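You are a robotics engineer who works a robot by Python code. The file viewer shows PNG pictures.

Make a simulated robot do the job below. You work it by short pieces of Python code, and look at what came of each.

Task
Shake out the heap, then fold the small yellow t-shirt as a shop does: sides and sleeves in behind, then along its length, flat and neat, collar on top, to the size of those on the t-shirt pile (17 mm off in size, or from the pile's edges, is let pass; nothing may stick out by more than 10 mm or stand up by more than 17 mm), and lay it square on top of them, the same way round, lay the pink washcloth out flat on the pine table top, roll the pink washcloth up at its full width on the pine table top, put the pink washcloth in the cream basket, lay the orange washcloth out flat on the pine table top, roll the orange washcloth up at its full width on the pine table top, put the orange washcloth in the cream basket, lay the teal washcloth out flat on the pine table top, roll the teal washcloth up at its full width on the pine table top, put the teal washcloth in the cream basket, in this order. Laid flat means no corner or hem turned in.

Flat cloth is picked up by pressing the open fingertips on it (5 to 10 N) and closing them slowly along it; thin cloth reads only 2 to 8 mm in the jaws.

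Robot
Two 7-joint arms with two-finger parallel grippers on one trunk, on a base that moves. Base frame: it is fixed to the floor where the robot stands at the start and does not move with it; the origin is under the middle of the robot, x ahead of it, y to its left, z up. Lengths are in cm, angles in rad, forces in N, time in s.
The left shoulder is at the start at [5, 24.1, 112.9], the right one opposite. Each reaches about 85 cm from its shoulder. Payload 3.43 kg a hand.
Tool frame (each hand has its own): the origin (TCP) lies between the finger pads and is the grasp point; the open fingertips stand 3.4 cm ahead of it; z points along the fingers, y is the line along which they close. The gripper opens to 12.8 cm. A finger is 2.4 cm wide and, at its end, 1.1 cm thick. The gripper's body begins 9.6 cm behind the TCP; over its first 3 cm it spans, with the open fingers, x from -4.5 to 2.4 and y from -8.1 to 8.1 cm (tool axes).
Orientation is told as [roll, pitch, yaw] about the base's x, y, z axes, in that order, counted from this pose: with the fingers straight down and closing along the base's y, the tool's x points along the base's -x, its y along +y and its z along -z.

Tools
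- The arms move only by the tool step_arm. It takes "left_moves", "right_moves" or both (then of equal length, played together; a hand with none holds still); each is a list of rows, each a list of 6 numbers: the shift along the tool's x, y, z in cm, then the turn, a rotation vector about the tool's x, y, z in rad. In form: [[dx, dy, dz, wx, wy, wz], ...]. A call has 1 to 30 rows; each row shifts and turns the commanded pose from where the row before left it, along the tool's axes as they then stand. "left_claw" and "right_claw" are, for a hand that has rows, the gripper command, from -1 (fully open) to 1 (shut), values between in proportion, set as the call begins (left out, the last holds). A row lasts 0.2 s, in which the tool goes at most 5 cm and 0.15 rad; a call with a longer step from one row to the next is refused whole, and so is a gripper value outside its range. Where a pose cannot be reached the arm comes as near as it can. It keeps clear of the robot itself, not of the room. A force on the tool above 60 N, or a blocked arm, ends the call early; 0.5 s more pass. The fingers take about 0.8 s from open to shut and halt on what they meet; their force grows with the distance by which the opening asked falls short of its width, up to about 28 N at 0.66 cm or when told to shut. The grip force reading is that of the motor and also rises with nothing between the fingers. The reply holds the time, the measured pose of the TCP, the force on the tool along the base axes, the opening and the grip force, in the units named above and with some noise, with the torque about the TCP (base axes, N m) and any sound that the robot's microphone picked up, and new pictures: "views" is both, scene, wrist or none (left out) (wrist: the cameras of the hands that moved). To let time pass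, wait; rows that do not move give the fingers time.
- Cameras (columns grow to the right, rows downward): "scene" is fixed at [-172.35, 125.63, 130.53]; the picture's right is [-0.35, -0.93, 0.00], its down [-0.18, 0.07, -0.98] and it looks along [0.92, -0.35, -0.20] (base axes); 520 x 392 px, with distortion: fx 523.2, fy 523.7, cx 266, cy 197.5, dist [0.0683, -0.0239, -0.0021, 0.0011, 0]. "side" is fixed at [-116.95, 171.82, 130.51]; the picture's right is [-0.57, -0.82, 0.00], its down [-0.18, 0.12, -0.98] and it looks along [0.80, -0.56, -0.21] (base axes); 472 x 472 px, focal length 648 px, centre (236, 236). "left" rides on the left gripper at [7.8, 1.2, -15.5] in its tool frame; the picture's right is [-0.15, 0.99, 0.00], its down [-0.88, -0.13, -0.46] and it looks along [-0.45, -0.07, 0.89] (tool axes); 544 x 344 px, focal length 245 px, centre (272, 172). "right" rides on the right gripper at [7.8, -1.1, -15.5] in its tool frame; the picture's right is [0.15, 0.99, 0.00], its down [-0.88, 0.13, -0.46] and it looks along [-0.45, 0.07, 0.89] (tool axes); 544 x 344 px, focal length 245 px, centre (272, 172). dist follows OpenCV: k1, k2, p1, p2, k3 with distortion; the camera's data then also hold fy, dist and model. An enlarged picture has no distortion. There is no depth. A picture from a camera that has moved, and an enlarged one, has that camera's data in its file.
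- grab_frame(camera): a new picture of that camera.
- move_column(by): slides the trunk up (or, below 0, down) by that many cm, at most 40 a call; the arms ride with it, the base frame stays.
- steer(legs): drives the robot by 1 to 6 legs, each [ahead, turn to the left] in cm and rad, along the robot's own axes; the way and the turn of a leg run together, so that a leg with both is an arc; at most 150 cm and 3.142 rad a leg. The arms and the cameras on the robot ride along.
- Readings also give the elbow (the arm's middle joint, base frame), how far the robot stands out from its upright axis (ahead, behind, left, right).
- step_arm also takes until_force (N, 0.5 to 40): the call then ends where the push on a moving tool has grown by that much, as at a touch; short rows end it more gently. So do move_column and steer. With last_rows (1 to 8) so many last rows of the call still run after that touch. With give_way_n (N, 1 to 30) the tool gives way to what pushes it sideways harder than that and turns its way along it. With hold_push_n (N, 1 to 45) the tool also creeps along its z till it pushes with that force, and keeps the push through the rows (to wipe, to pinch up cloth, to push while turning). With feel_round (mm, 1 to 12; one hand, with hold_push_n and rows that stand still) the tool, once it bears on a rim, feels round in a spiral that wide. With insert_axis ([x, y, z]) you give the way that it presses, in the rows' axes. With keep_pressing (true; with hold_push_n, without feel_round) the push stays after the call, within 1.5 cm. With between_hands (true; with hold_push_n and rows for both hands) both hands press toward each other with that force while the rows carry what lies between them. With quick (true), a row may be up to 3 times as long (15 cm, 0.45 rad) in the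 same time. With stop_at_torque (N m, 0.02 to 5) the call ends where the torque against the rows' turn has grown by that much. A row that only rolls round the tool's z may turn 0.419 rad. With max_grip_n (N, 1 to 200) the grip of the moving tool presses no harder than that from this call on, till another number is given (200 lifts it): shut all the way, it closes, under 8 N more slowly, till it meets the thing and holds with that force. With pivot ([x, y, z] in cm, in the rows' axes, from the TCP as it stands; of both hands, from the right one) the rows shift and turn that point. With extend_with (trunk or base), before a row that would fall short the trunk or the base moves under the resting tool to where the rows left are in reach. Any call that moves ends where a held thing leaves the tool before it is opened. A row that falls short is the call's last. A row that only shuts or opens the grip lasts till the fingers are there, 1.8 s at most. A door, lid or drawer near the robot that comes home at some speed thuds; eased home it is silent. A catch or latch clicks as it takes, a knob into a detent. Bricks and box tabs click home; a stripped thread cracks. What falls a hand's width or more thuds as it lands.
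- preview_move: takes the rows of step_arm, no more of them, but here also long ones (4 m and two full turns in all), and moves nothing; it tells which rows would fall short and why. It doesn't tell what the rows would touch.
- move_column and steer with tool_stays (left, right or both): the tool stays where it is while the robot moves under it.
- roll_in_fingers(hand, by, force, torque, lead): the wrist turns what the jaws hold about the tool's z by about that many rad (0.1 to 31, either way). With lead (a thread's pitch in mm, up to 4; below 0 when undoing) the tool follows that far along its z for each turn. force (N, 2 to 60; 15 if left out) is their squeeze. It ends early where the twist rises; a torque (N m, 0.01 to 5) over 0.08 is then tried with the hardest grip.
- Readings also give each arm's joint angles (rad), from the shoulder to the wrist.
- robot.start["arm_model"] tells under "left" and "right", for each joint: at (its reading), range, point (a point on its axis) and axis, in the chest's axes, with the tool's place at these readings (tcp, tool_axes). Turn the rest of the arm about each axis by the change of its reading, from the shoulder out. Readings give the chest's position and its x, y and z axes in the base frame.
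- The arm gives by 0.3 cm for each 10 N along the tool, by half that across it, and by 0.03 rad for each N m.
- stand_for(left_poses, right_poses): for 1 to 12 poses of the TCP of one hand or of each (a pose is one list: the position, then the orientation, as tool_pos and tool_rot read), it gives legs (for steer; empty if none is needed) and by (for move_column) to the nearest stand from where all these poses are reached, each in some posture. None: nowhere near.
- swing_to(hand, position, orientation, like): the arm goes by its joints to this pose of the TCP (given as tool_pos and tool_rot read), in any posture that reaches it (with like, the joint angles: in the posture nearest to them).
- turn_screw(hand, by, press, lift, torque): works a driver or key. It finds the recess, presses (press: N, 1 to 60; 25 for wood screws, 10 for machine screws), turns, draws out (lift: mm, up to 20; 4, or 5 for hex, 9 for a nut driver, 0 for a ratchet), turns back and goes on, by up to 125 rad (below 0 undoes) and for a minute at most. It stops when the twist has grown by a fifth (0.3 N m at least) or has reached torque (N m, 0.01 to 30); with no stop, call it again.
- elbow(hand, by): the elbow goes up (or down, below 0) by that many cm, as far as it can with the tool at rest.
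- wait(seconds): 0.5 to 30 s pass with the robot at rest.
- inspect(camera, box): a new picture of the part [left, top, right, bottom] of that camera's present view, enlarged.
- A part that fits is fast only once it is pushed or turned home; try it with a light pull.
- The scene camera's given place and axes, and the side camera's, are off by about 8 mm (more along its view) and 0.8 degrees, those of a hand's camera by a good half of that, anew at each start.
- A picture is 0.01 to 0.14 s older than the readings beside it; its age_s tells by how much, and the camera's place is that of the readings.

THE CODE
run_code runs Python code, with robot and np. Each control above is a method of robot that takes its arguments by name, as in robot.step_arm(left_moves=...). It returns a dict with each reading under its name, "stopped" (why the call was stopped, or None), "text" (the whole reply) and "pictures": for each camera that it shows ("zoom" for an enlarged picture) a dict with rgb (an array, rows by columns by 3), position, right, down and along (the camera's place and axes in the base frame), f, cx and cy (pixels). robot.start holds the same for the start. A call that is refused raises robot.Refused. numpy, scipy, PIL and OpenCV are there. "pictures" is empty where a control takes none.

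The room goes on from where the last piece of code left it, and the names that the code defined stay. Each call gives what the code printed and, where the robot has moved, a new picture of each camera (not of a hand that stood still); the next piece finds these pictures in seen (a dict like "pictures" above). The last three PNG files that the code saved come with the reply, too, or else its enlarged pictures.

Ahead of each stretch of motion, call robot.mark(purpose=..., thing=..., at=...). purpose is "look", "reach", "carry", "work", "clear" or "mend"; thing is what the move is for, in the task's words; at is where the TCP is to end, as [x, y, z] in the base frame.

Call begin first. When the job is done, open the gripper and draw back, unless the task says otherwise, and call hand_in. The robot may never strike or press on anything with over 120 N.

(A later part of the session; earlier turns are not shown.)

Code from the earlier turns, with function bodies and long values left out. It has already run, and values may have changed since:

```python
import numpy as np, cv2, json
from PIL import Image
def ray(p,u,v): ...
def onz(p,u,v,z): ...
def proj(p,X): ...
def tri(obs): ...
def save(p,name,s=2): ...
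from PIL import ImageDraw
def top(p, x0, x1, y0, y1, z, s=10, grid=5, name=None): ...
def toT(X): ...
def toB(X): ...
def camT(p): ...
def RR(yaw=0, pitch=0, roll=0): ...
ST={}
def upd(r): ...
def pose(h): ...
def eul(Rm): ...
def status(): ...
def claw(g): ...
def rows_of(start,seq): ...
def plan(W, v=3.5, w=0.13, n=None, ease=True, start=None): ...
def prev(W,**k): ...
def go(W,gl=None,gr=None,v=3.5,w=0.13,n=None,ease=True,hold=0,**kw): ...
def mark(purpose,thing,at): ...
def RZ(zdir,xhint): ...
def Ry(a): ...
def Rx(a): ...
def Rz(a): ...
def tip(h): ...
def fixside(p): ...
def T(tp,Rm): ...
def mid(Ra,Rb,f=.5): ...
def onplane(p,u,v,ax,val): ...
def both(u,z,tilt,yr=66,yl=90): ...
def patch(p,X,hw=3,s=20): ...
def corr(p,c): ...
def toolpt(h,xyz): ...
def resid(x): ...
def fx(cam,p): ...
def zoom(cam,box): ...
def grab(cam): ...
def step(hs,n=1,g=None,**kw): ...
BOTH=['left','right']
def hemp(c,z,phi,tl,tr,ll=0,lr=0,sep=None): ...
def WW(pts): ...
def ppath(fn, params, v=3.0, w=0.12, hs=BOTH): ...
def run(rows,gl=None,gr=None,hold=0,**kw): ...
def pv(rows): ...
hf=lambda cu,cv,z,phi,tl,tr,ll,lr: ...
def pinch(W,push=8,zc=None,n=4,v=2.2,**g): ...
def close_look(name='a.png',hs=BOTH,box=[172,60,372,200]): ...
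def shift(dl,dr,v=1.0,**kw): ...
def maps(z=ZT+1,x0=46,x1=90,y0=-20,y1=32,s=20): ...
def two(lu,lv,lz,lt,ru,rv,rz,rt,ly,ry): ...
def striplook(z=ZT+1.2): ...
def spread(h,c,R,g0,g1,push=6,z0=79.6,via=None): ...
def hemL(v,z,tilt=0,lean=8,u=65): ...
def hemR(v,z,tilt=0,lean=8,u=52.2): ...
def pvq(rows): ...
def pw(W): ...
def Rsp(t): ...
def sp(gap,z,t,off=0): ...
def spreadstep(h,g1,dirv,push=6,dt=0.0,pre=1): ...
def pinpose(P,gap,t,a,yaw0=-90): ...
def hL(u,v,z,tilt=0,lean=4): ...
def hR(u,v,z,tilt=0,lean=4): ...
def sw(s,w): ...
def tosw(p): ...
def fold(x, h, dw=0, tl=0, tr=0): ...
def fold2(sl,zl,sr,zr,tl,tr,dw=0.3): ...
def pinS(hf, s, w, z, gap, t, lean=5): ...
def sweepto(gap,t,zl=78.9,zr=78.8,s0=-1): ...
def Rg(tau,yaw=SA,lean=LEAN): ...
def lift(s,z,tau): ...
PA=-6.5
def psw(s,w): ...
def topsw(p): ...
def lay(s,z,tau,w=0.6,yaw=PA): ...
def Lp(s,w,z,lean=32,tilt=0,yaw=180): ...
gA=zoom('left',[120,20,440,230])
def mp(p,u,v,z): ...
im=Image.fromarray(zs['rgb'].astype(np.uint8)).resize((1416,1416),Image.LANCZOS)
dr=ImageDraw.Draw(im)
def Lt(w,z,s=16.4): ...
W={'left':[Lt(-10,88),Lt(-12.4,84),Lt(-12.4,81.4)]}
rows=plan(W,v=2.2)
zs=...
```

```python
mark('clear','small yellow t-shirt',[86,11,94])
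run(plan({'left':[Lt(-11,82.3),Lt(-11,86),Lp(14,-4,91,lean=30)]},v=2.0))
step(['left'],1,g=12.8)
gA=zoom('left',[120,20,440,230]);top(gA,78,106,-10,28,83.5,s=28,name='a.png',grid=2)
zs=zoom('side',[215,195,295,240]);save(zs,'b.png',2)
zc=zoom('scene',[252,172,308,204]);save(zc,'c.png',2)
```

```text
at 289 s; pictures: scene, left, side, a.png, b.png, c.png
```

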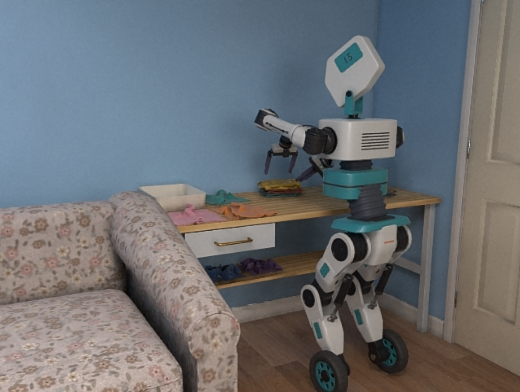

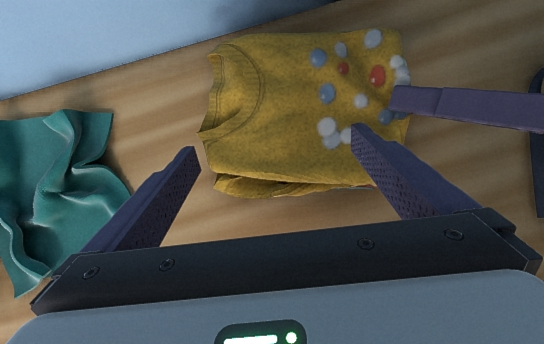

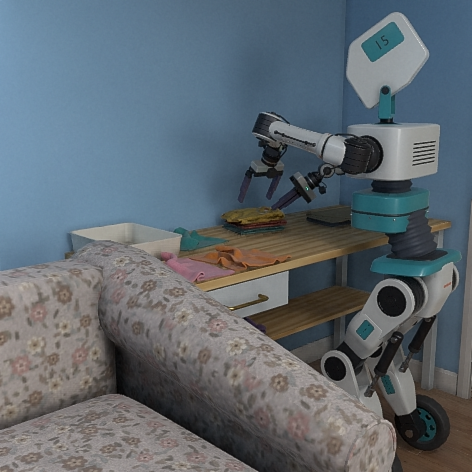

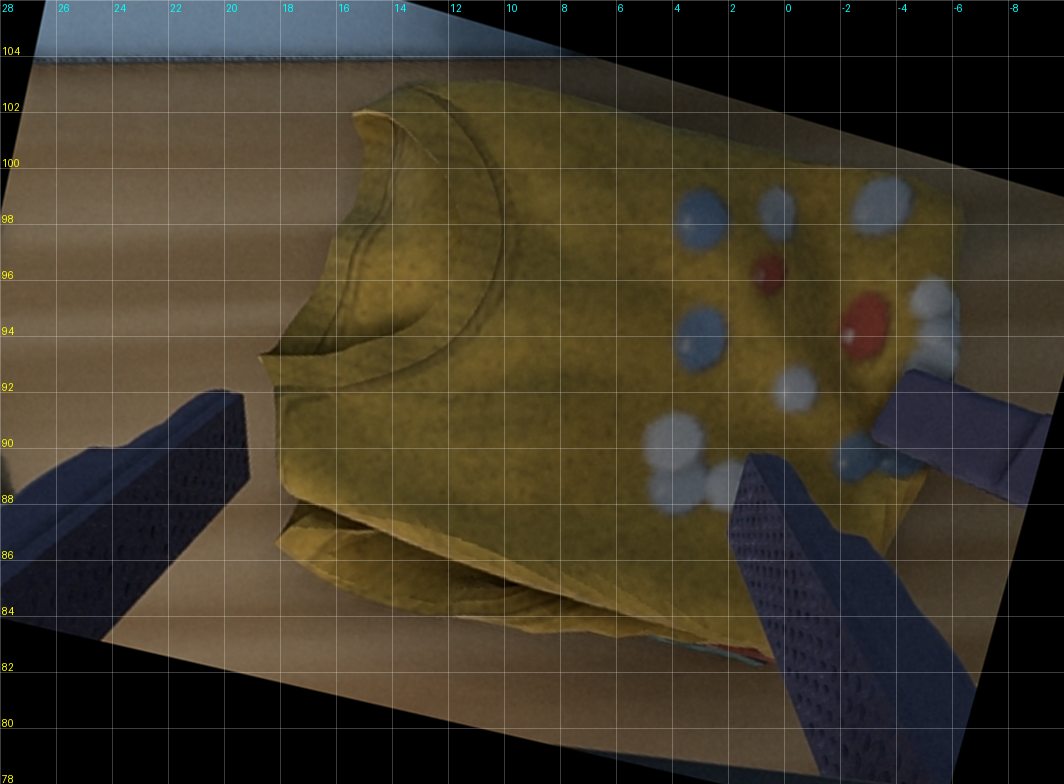

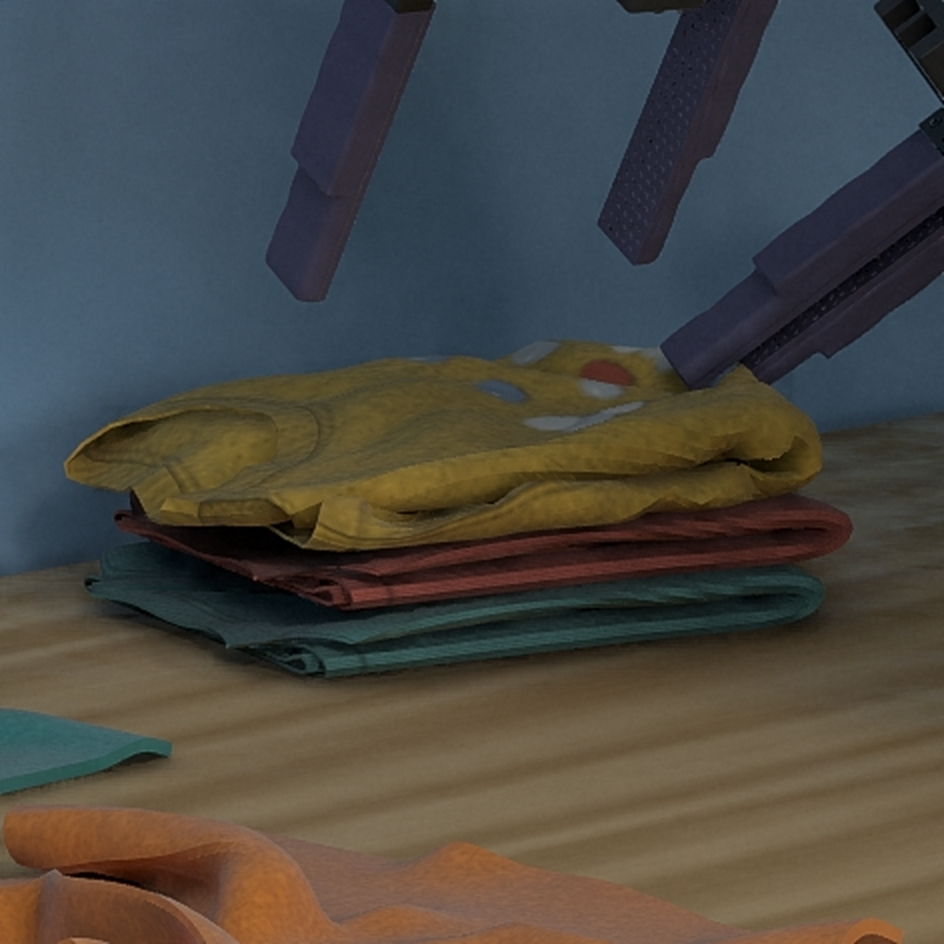

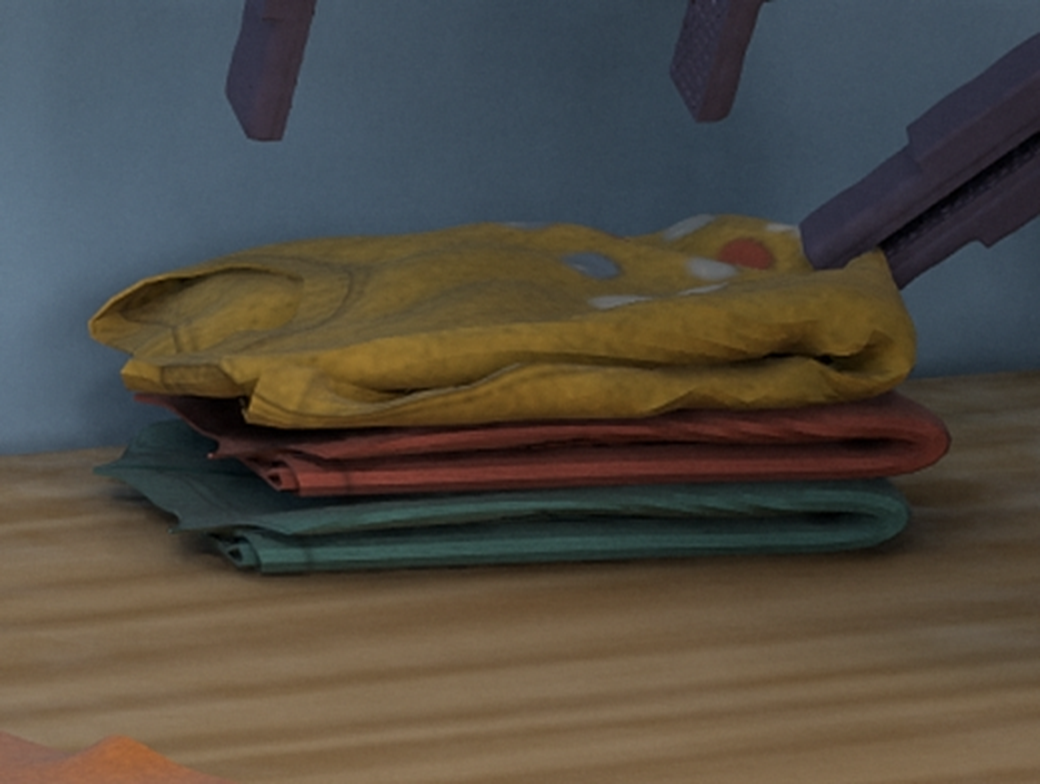

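```python
mark('clear','small yellow t-shirt',[92,-12,95])
o=lay(0.3,84.6,48,0.4,yaw=PA-6)['right']
run(plan({'right':[o]},v=0.8,w=0.06))
p,Rm=pose('right');print(Rm[:,1])
run(plan({'right':[(p+0.9*Rm[:,1],Rm)]},n=2),gr=2.4,max_grip_n=200,hold=1)
p,Rm=pose('right')
Rlook=RZ([0.30,0.52,-0.80],[0.9,-0.35,0.1])
W={'right':[(p-4*Rm[:,2]+[0,0,0.6],Rm),T([90,-10,91],Rz(-12)@Rx(38)@Ry(-22)@RR(-60)),T([94,-10,93],Rz(-12)@Rx(33)@Ry(-22)@RR(-120)),T([97,-9,93],Rlook)]}
rows=plan(W,v=2.2,w=0.145)
ok=pv(rows)
```

```text
[0.14 0.65 0.75]
26 rows: every row is in reach
at 291 s; pictures: scene, right, side
```

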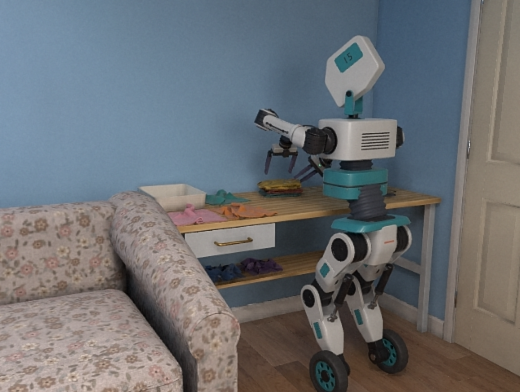

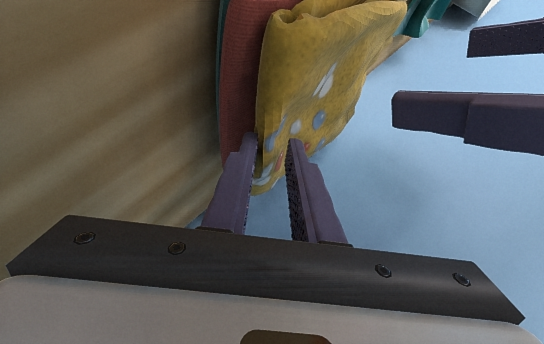

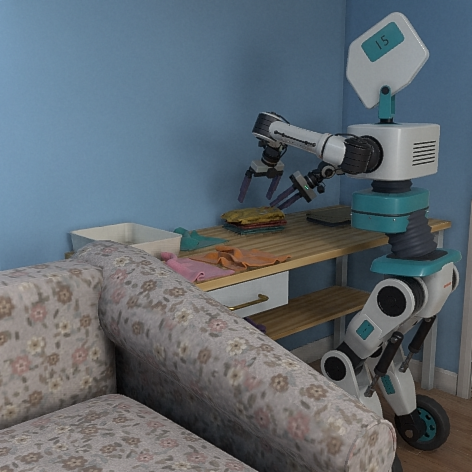

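```python
W={'right':[(p-4*Rm[:,2]+[0,0,0.6],Rm),T([90,-10,91],Rz(-12)@Rx(38)@Ry(-22)@RR(-50))]}
run(plan(W,v=2.2,w=0.145))
mark('look','small yellow t-shirt',[98,-11,95])
W={'right':[T([95,-10,92.5],Rz(-12)@Rx(33)@Ry(-22)@RR(-120)),T([99,-9,92],Rlook)]}
rows=plan(W,v=2.5,w=0.148)
if pv(rows): run(rows,gr=12.8)
status()
gR=zoom('right',[140,20,440,230]);save(gR,'a.png',2);top(gR,78,106,-10,28,83,s=28,name='b.png',grid=2)
zs=zoom('side',[215,195,295,240]);save(zs,'c.png',2)
```

```text
18 rows: every row is in reach
left p [86.4  10.26 93.9 ] ypr [173.3  30.2  -0.1] gap 12.79 gf 0.0 F [ 0.3 -3.1 -0.1] q [1.861, 0.168, -1.948, 1.37, -1.681, 1.007, 1.037] elb [ 56.  35. 121.]
right p [ 98.   -10.76  94.74] ypr [158.5   6.5 -36.5] gap 12.81 gf 0.0 F [-1.9  0.1  3.2] q [1.515, 0.613, -1.414, 0.885, -1.276, 1.129, 0.661] elb [ 63. -33. 112.]
t 297.2 stopped None chest [ 25.77   2.53 112.92]
at 297 s; pictures: scene, right, side, a.png, b.png, c.png
```

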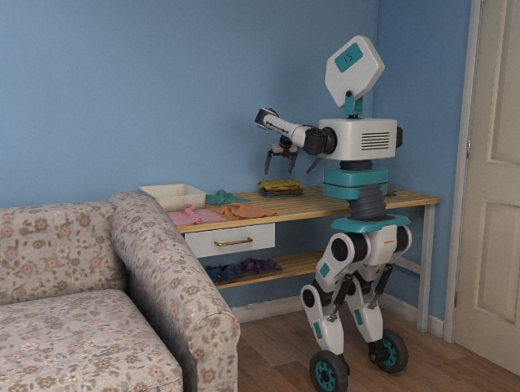

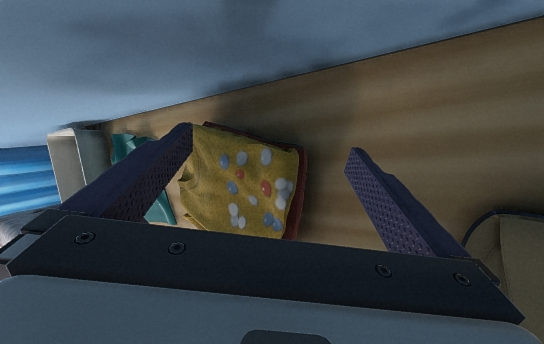

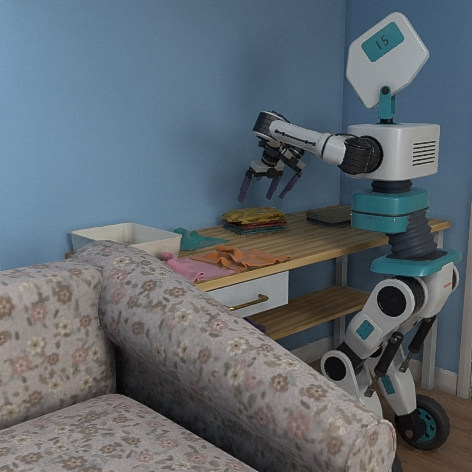

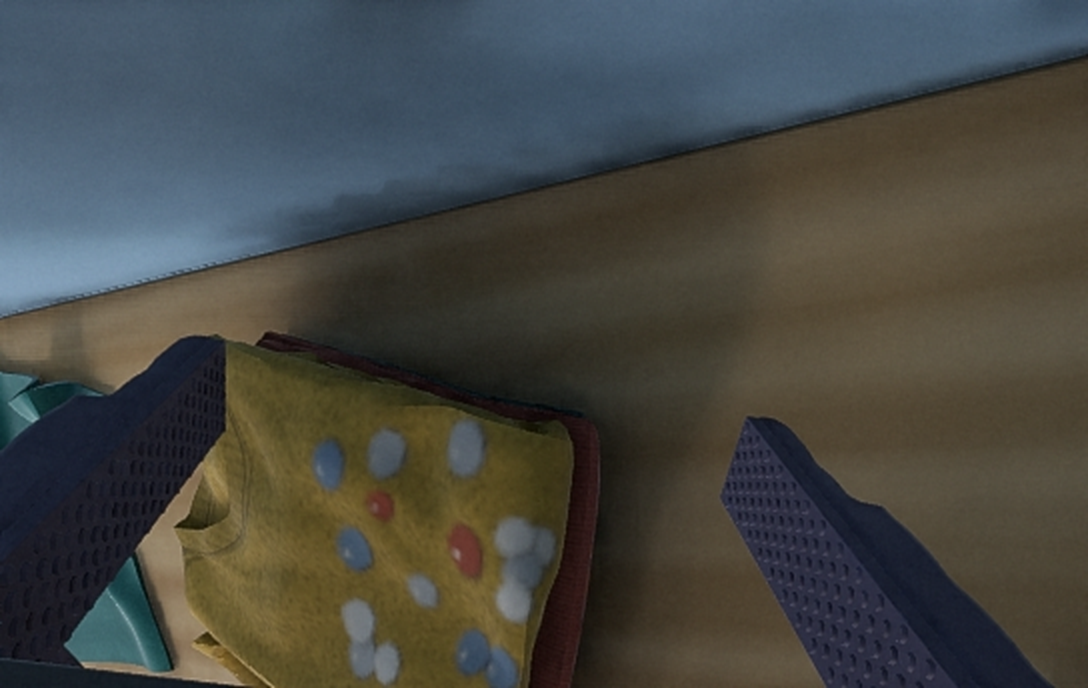

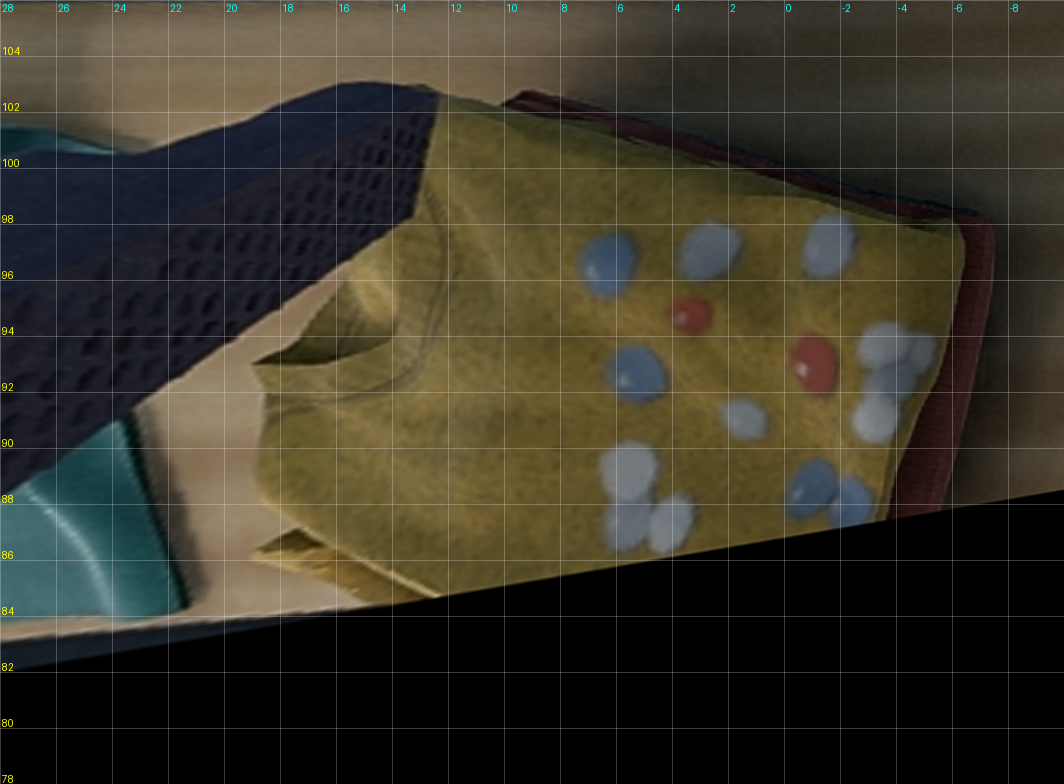

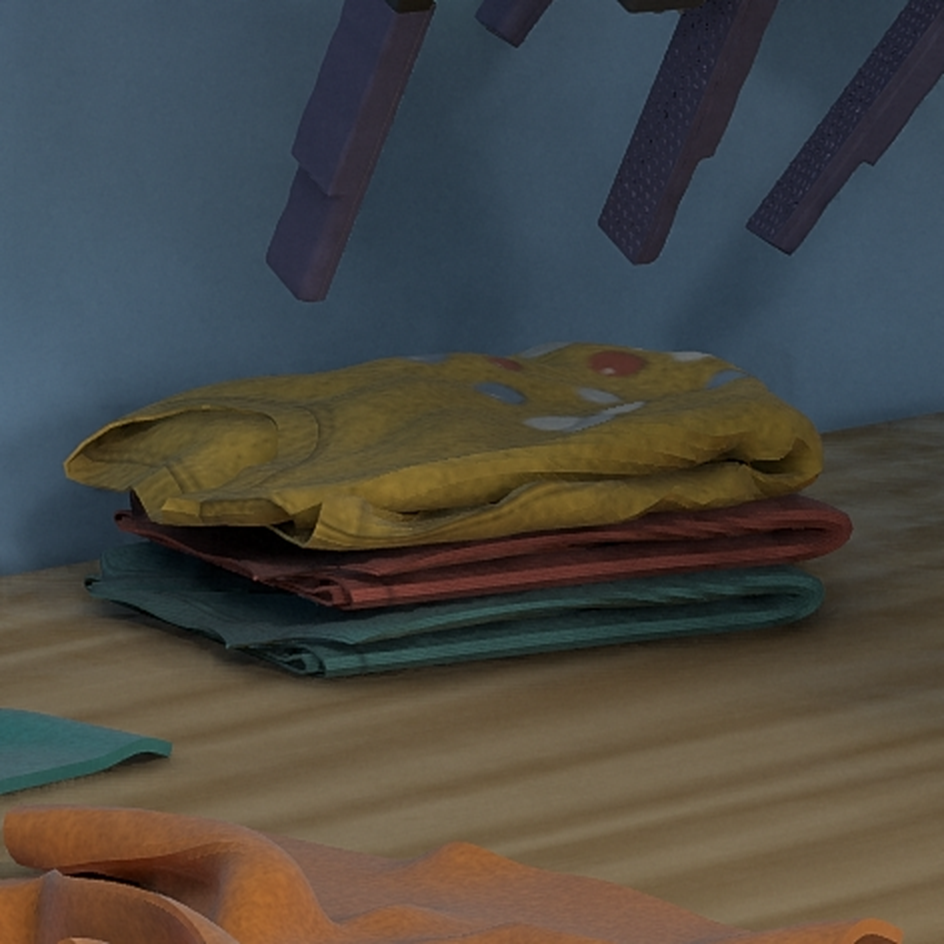

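```python
gA=zoom('left',[200,140,350,215]);save(gA,'a.png',2)
zs=zoom('side',[228,210,268,236]);im=Image.fromarray(zs['rgb'].astype(np.uint8)).resize((1416,1416),Image.LANCZOS);im.crop((0,250,1416,1100)).save('b.png')
zc=zoom('scene',[256,182,290,200]);save(zc,'c.png',2)
```

```text
at 297 s; pictures: a.png, b.png, c.png
```

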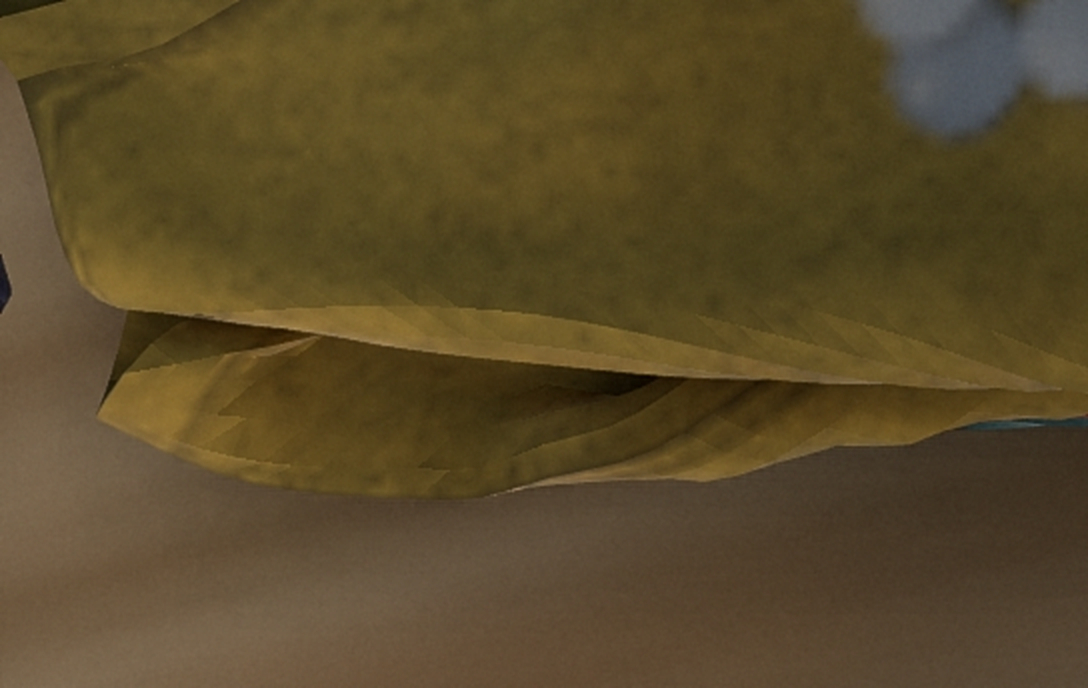

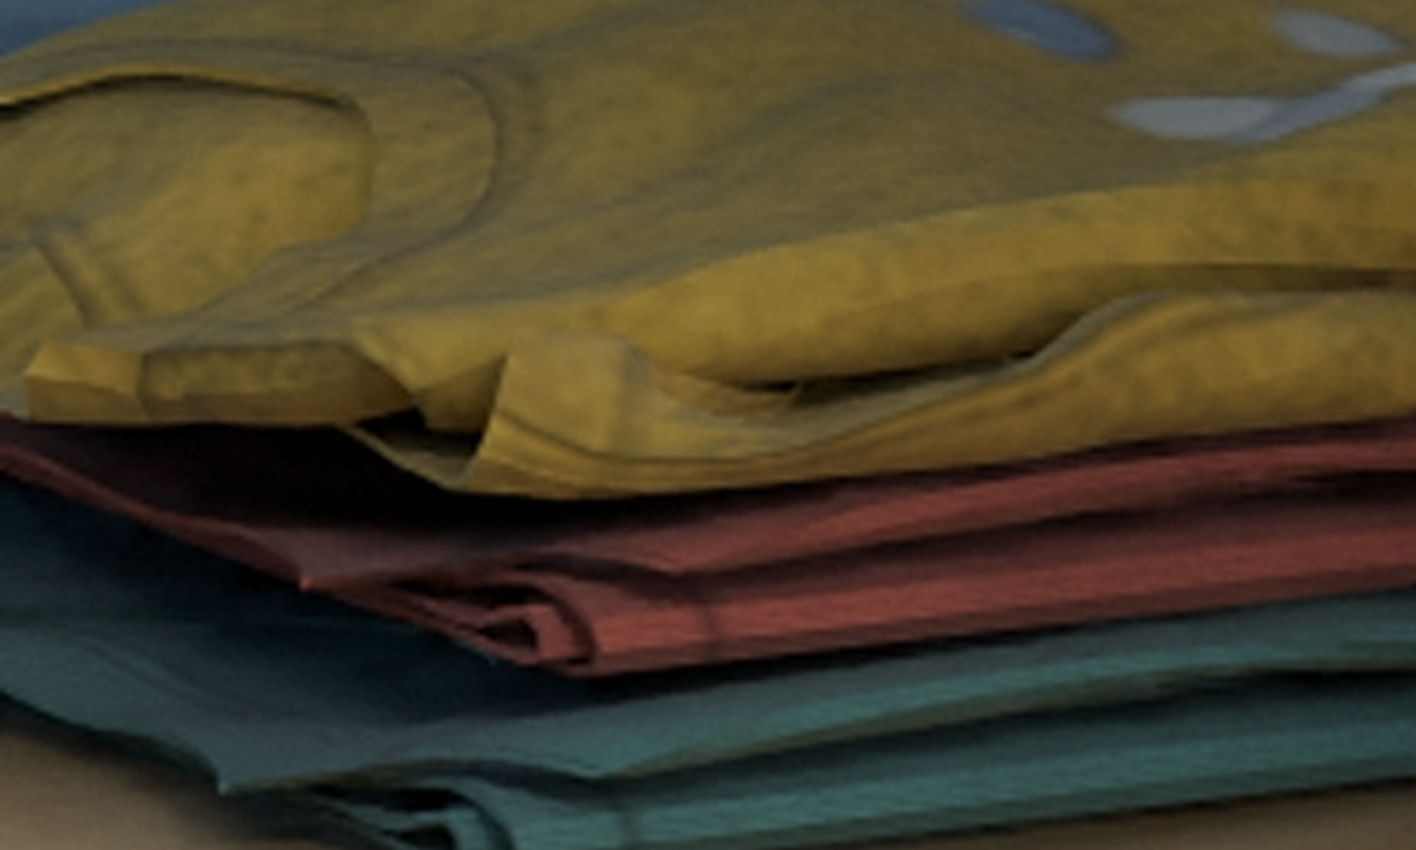

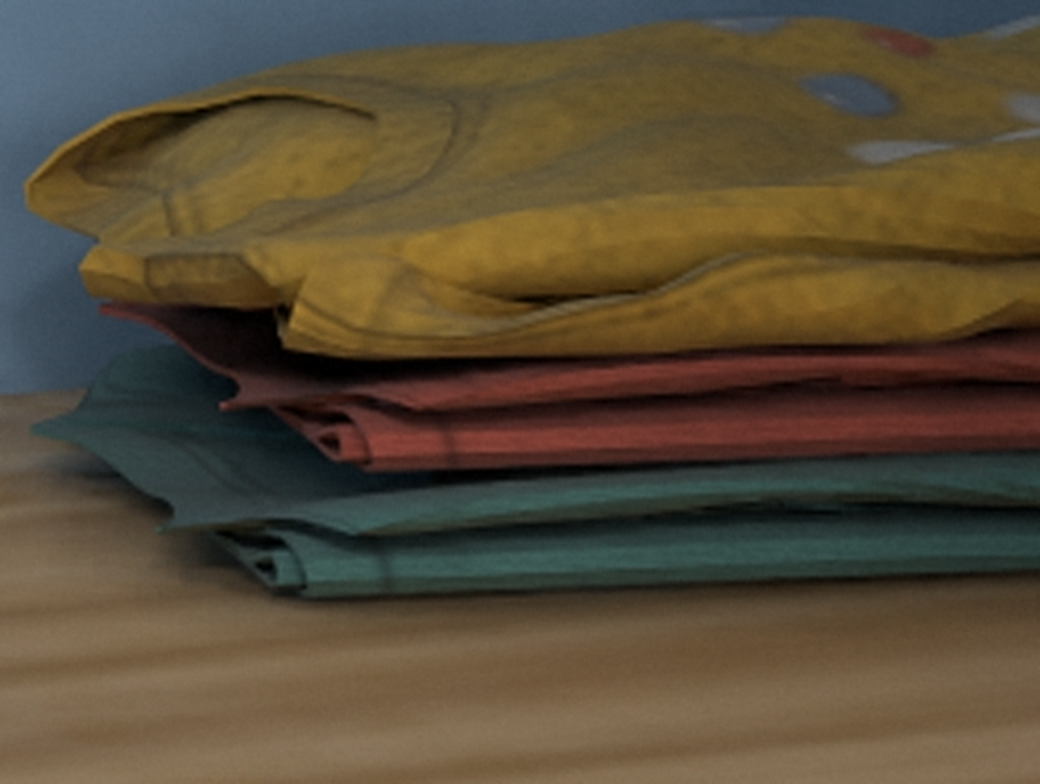

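```python
PA=-14.5;pes=np.array([-np.sin(np.radians(PA)),np.cos(np.radians(PA))]);pew=np.array([pes[1],-pes[0]])
P0=np.array([98,-5.8])-8.75*pew;print(P0)
def Rp(s,w,z,tilt=25,lean=0,yaw=-90): return T([*psw(s,w),z],Rz(PA)@Rx(tilt)@Ry(-lean)@RR(yaw))
mark('mend','small yellow t-shirt',[88,5,87])
W={'right':[T([94,-7,91],Rz(PA)@Rx(30)@Ry(-10)@RR(-140)),Rp(3,0.2,88),Rp(3,0.2,85.3)],
   'left':[Lp(15,-4,89.5,lean=22,tilt=-2),Lp(14.7,-3.5,87,lean=12,tilt=-5),Lp(14.7,-3.5,85.6,lean=12,tilt=-5)]}
rows=plan(W,v=2.2,w=0.145)
if pv(rows):
    run(rows,gl=5,gr=9.5,max_grip_n=200,hold=2)
    F0={h:np.array(ST[h+'_ft_force']) for h in BOTH};print(F0)
    run(plan({'right':[Rp(3,0.2,83.3)]},n=5,ease=False),until_force=8)
    step(['right'],3);print(tip('right').round(2),ST['right_ft_force'])
    zs=zoom('side',[215,195,295,240]);save(zs,'b.png',2)
    gA=zoom('left',[100,0,460,230]);top(gA,78,106,-10,28,83.5,s=28,name='a.png',grid=2)
```

```text
[89.53 -3.61]
15 rows: every row is in reach
{'left': array([-0.2, -1.9,  1.7]), 'right': array([-2.5,  0.1,  0.9])}
[90.53 -0.71 83.56] [0.7, -1.6, 7.0]
at 304 s; pictures: scene, right, left, side, b.png, a.png
```

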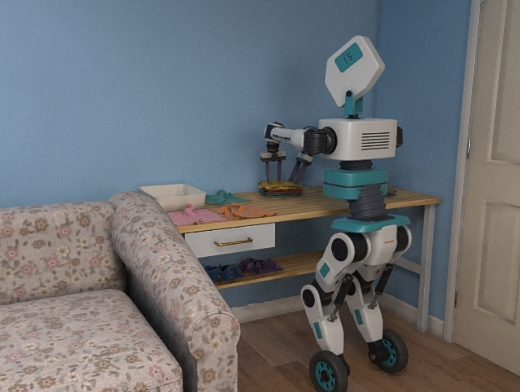

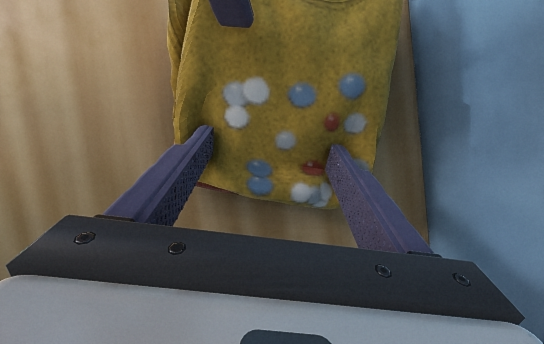

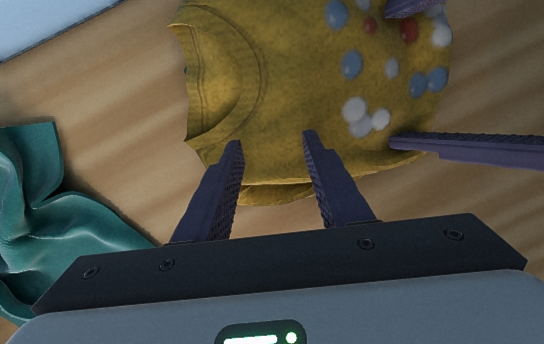

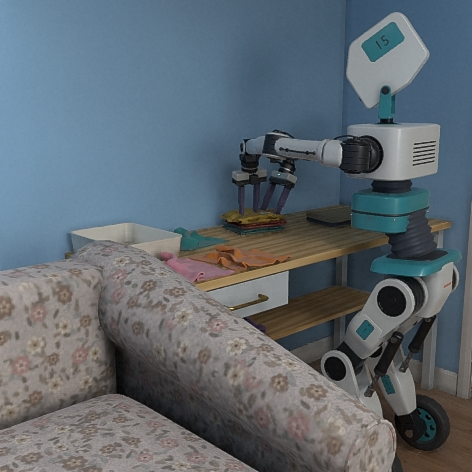

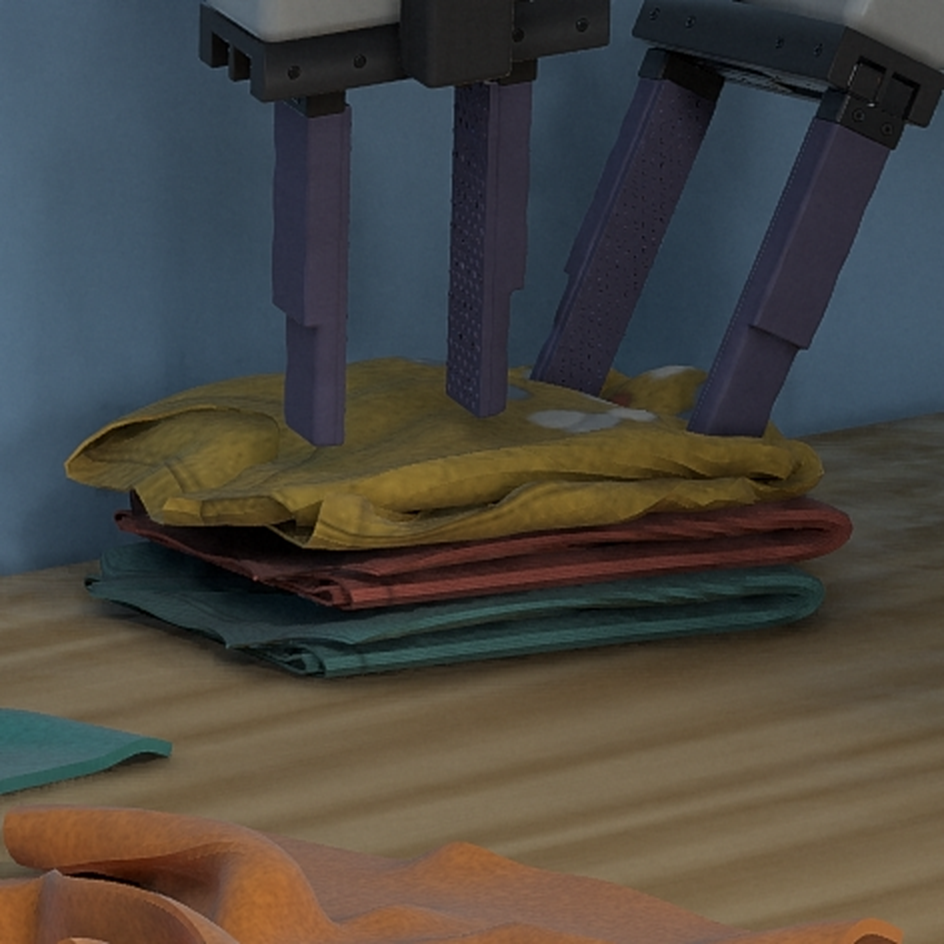

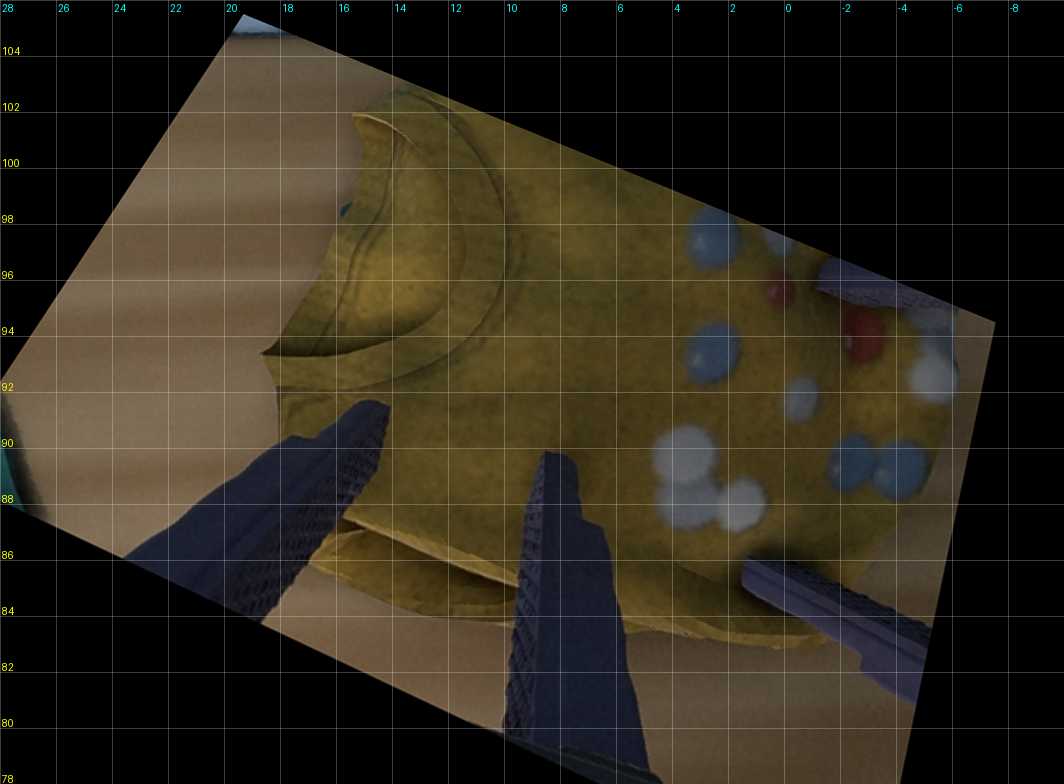

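```python
pr,Rr=pose('right')
W={'left':[Lp(14.7,-3.5,84.2,lean=12,tilt=-5),Lp(14.7,-3.5,83.5,lean=12,tilt=-5)],'right':[(pr+[0,0,-0.06],Rr),(pr+[0,0,-0.12],Rr)]}
run(plan(W,v=1.0),hold=2);print(tip('left').round(2),ST['left_ft_force'],ST['right_ft_force'])
run(plan({'left':[Lp(14.7,-4.6,83.45,lean=12,tilt=-5)]},v=0.5));print(tip('left').round(2),ST['left_ft_force'])
zs=zoom('side',[215,195,295,240]);save(zs,'b.png',2)
gA=zoom('left',[100,0,460,230]);top(gA,78,106,-10,28,83.5,s=28,name='a.png',grid=2)
```

```text
[89.8  11.44 83.54] [0.4, -2.0, 3.0] [0.3, -1.4, 5.9]
[88.84 11.8  83.37] [-0.2, -1.9, 2.1]
at 310 s; pictures: scene, left, side, b.png, a.png
```

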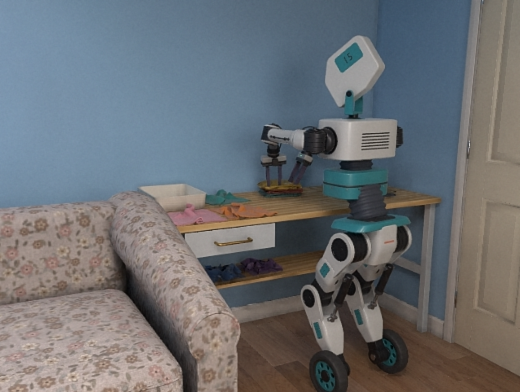

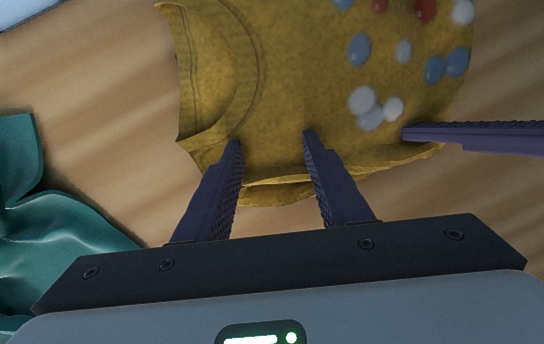

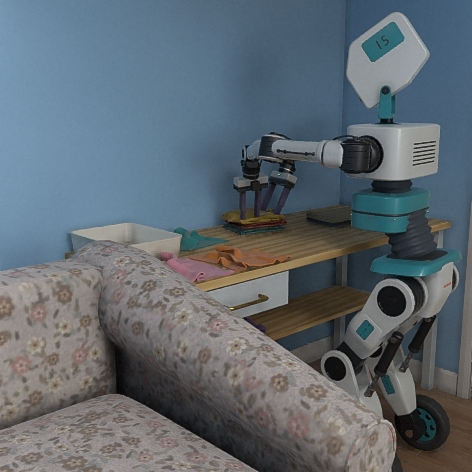

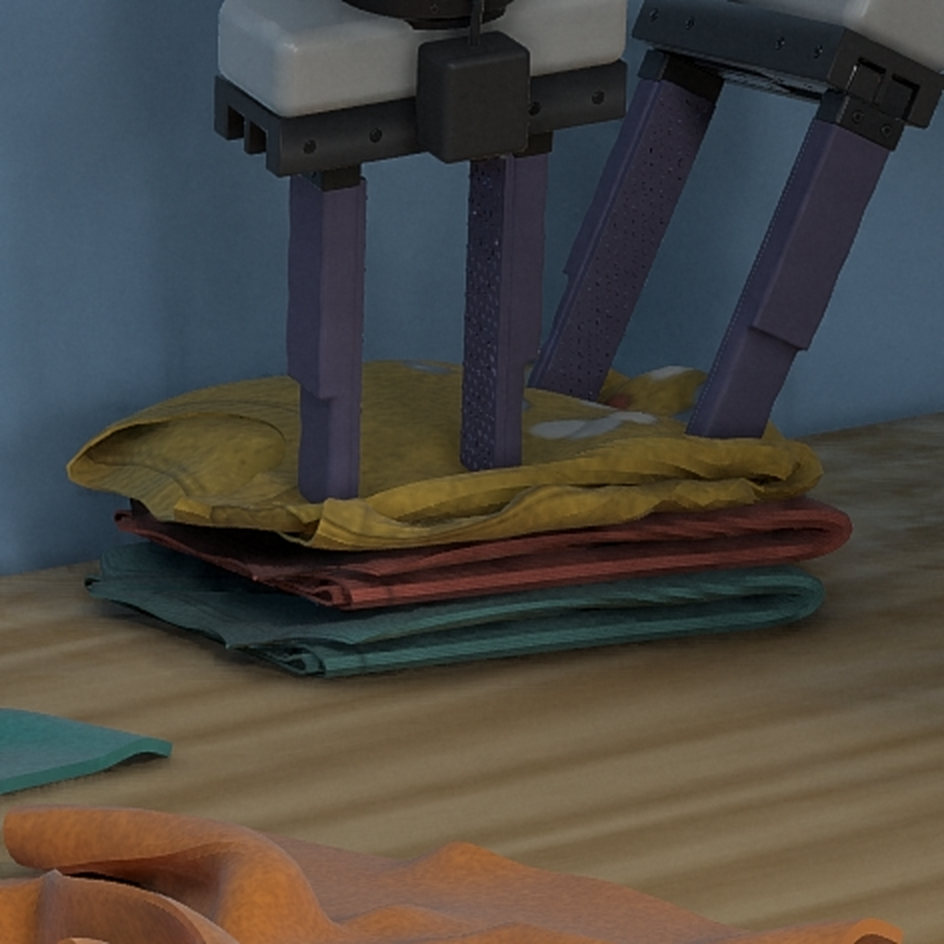

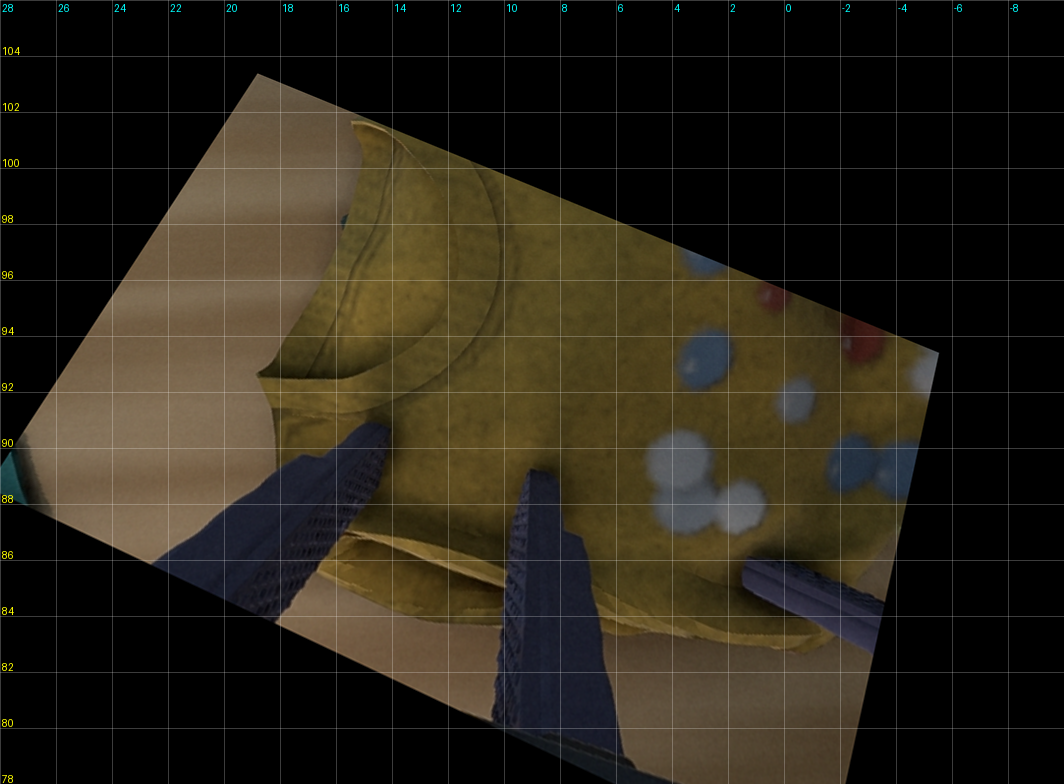

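```python
run(plan({'left':[Lp(14.7,-6.0,83.35,lean=12,tilt=-5)]},v=0.5));print(tip('left').round(2),ST['left_ft_force'])
gA=zoom('left',[100,0,460,230]);top(gA,78,106,-10,28,83.5,s=28,name='c.png',grid=2)
run(plan({'left':[Lp(14.7,-6.1,87,lean=14,tilt=-5)]},v=1.5))
zs=zoom('side',[215,195,295,240]);save(zs,'b.png',2)
gA=zoom('left',[100,0,460,230]);top(gA,78,106,-10,28,83.5,s=28,name='a.png',grid=2)
```

```text
[87.39 12.1  83.36] [1.9, -3.8, 2.1]
at 313 s; pictures: scene, left, side, c.png, b.png, a.png
```

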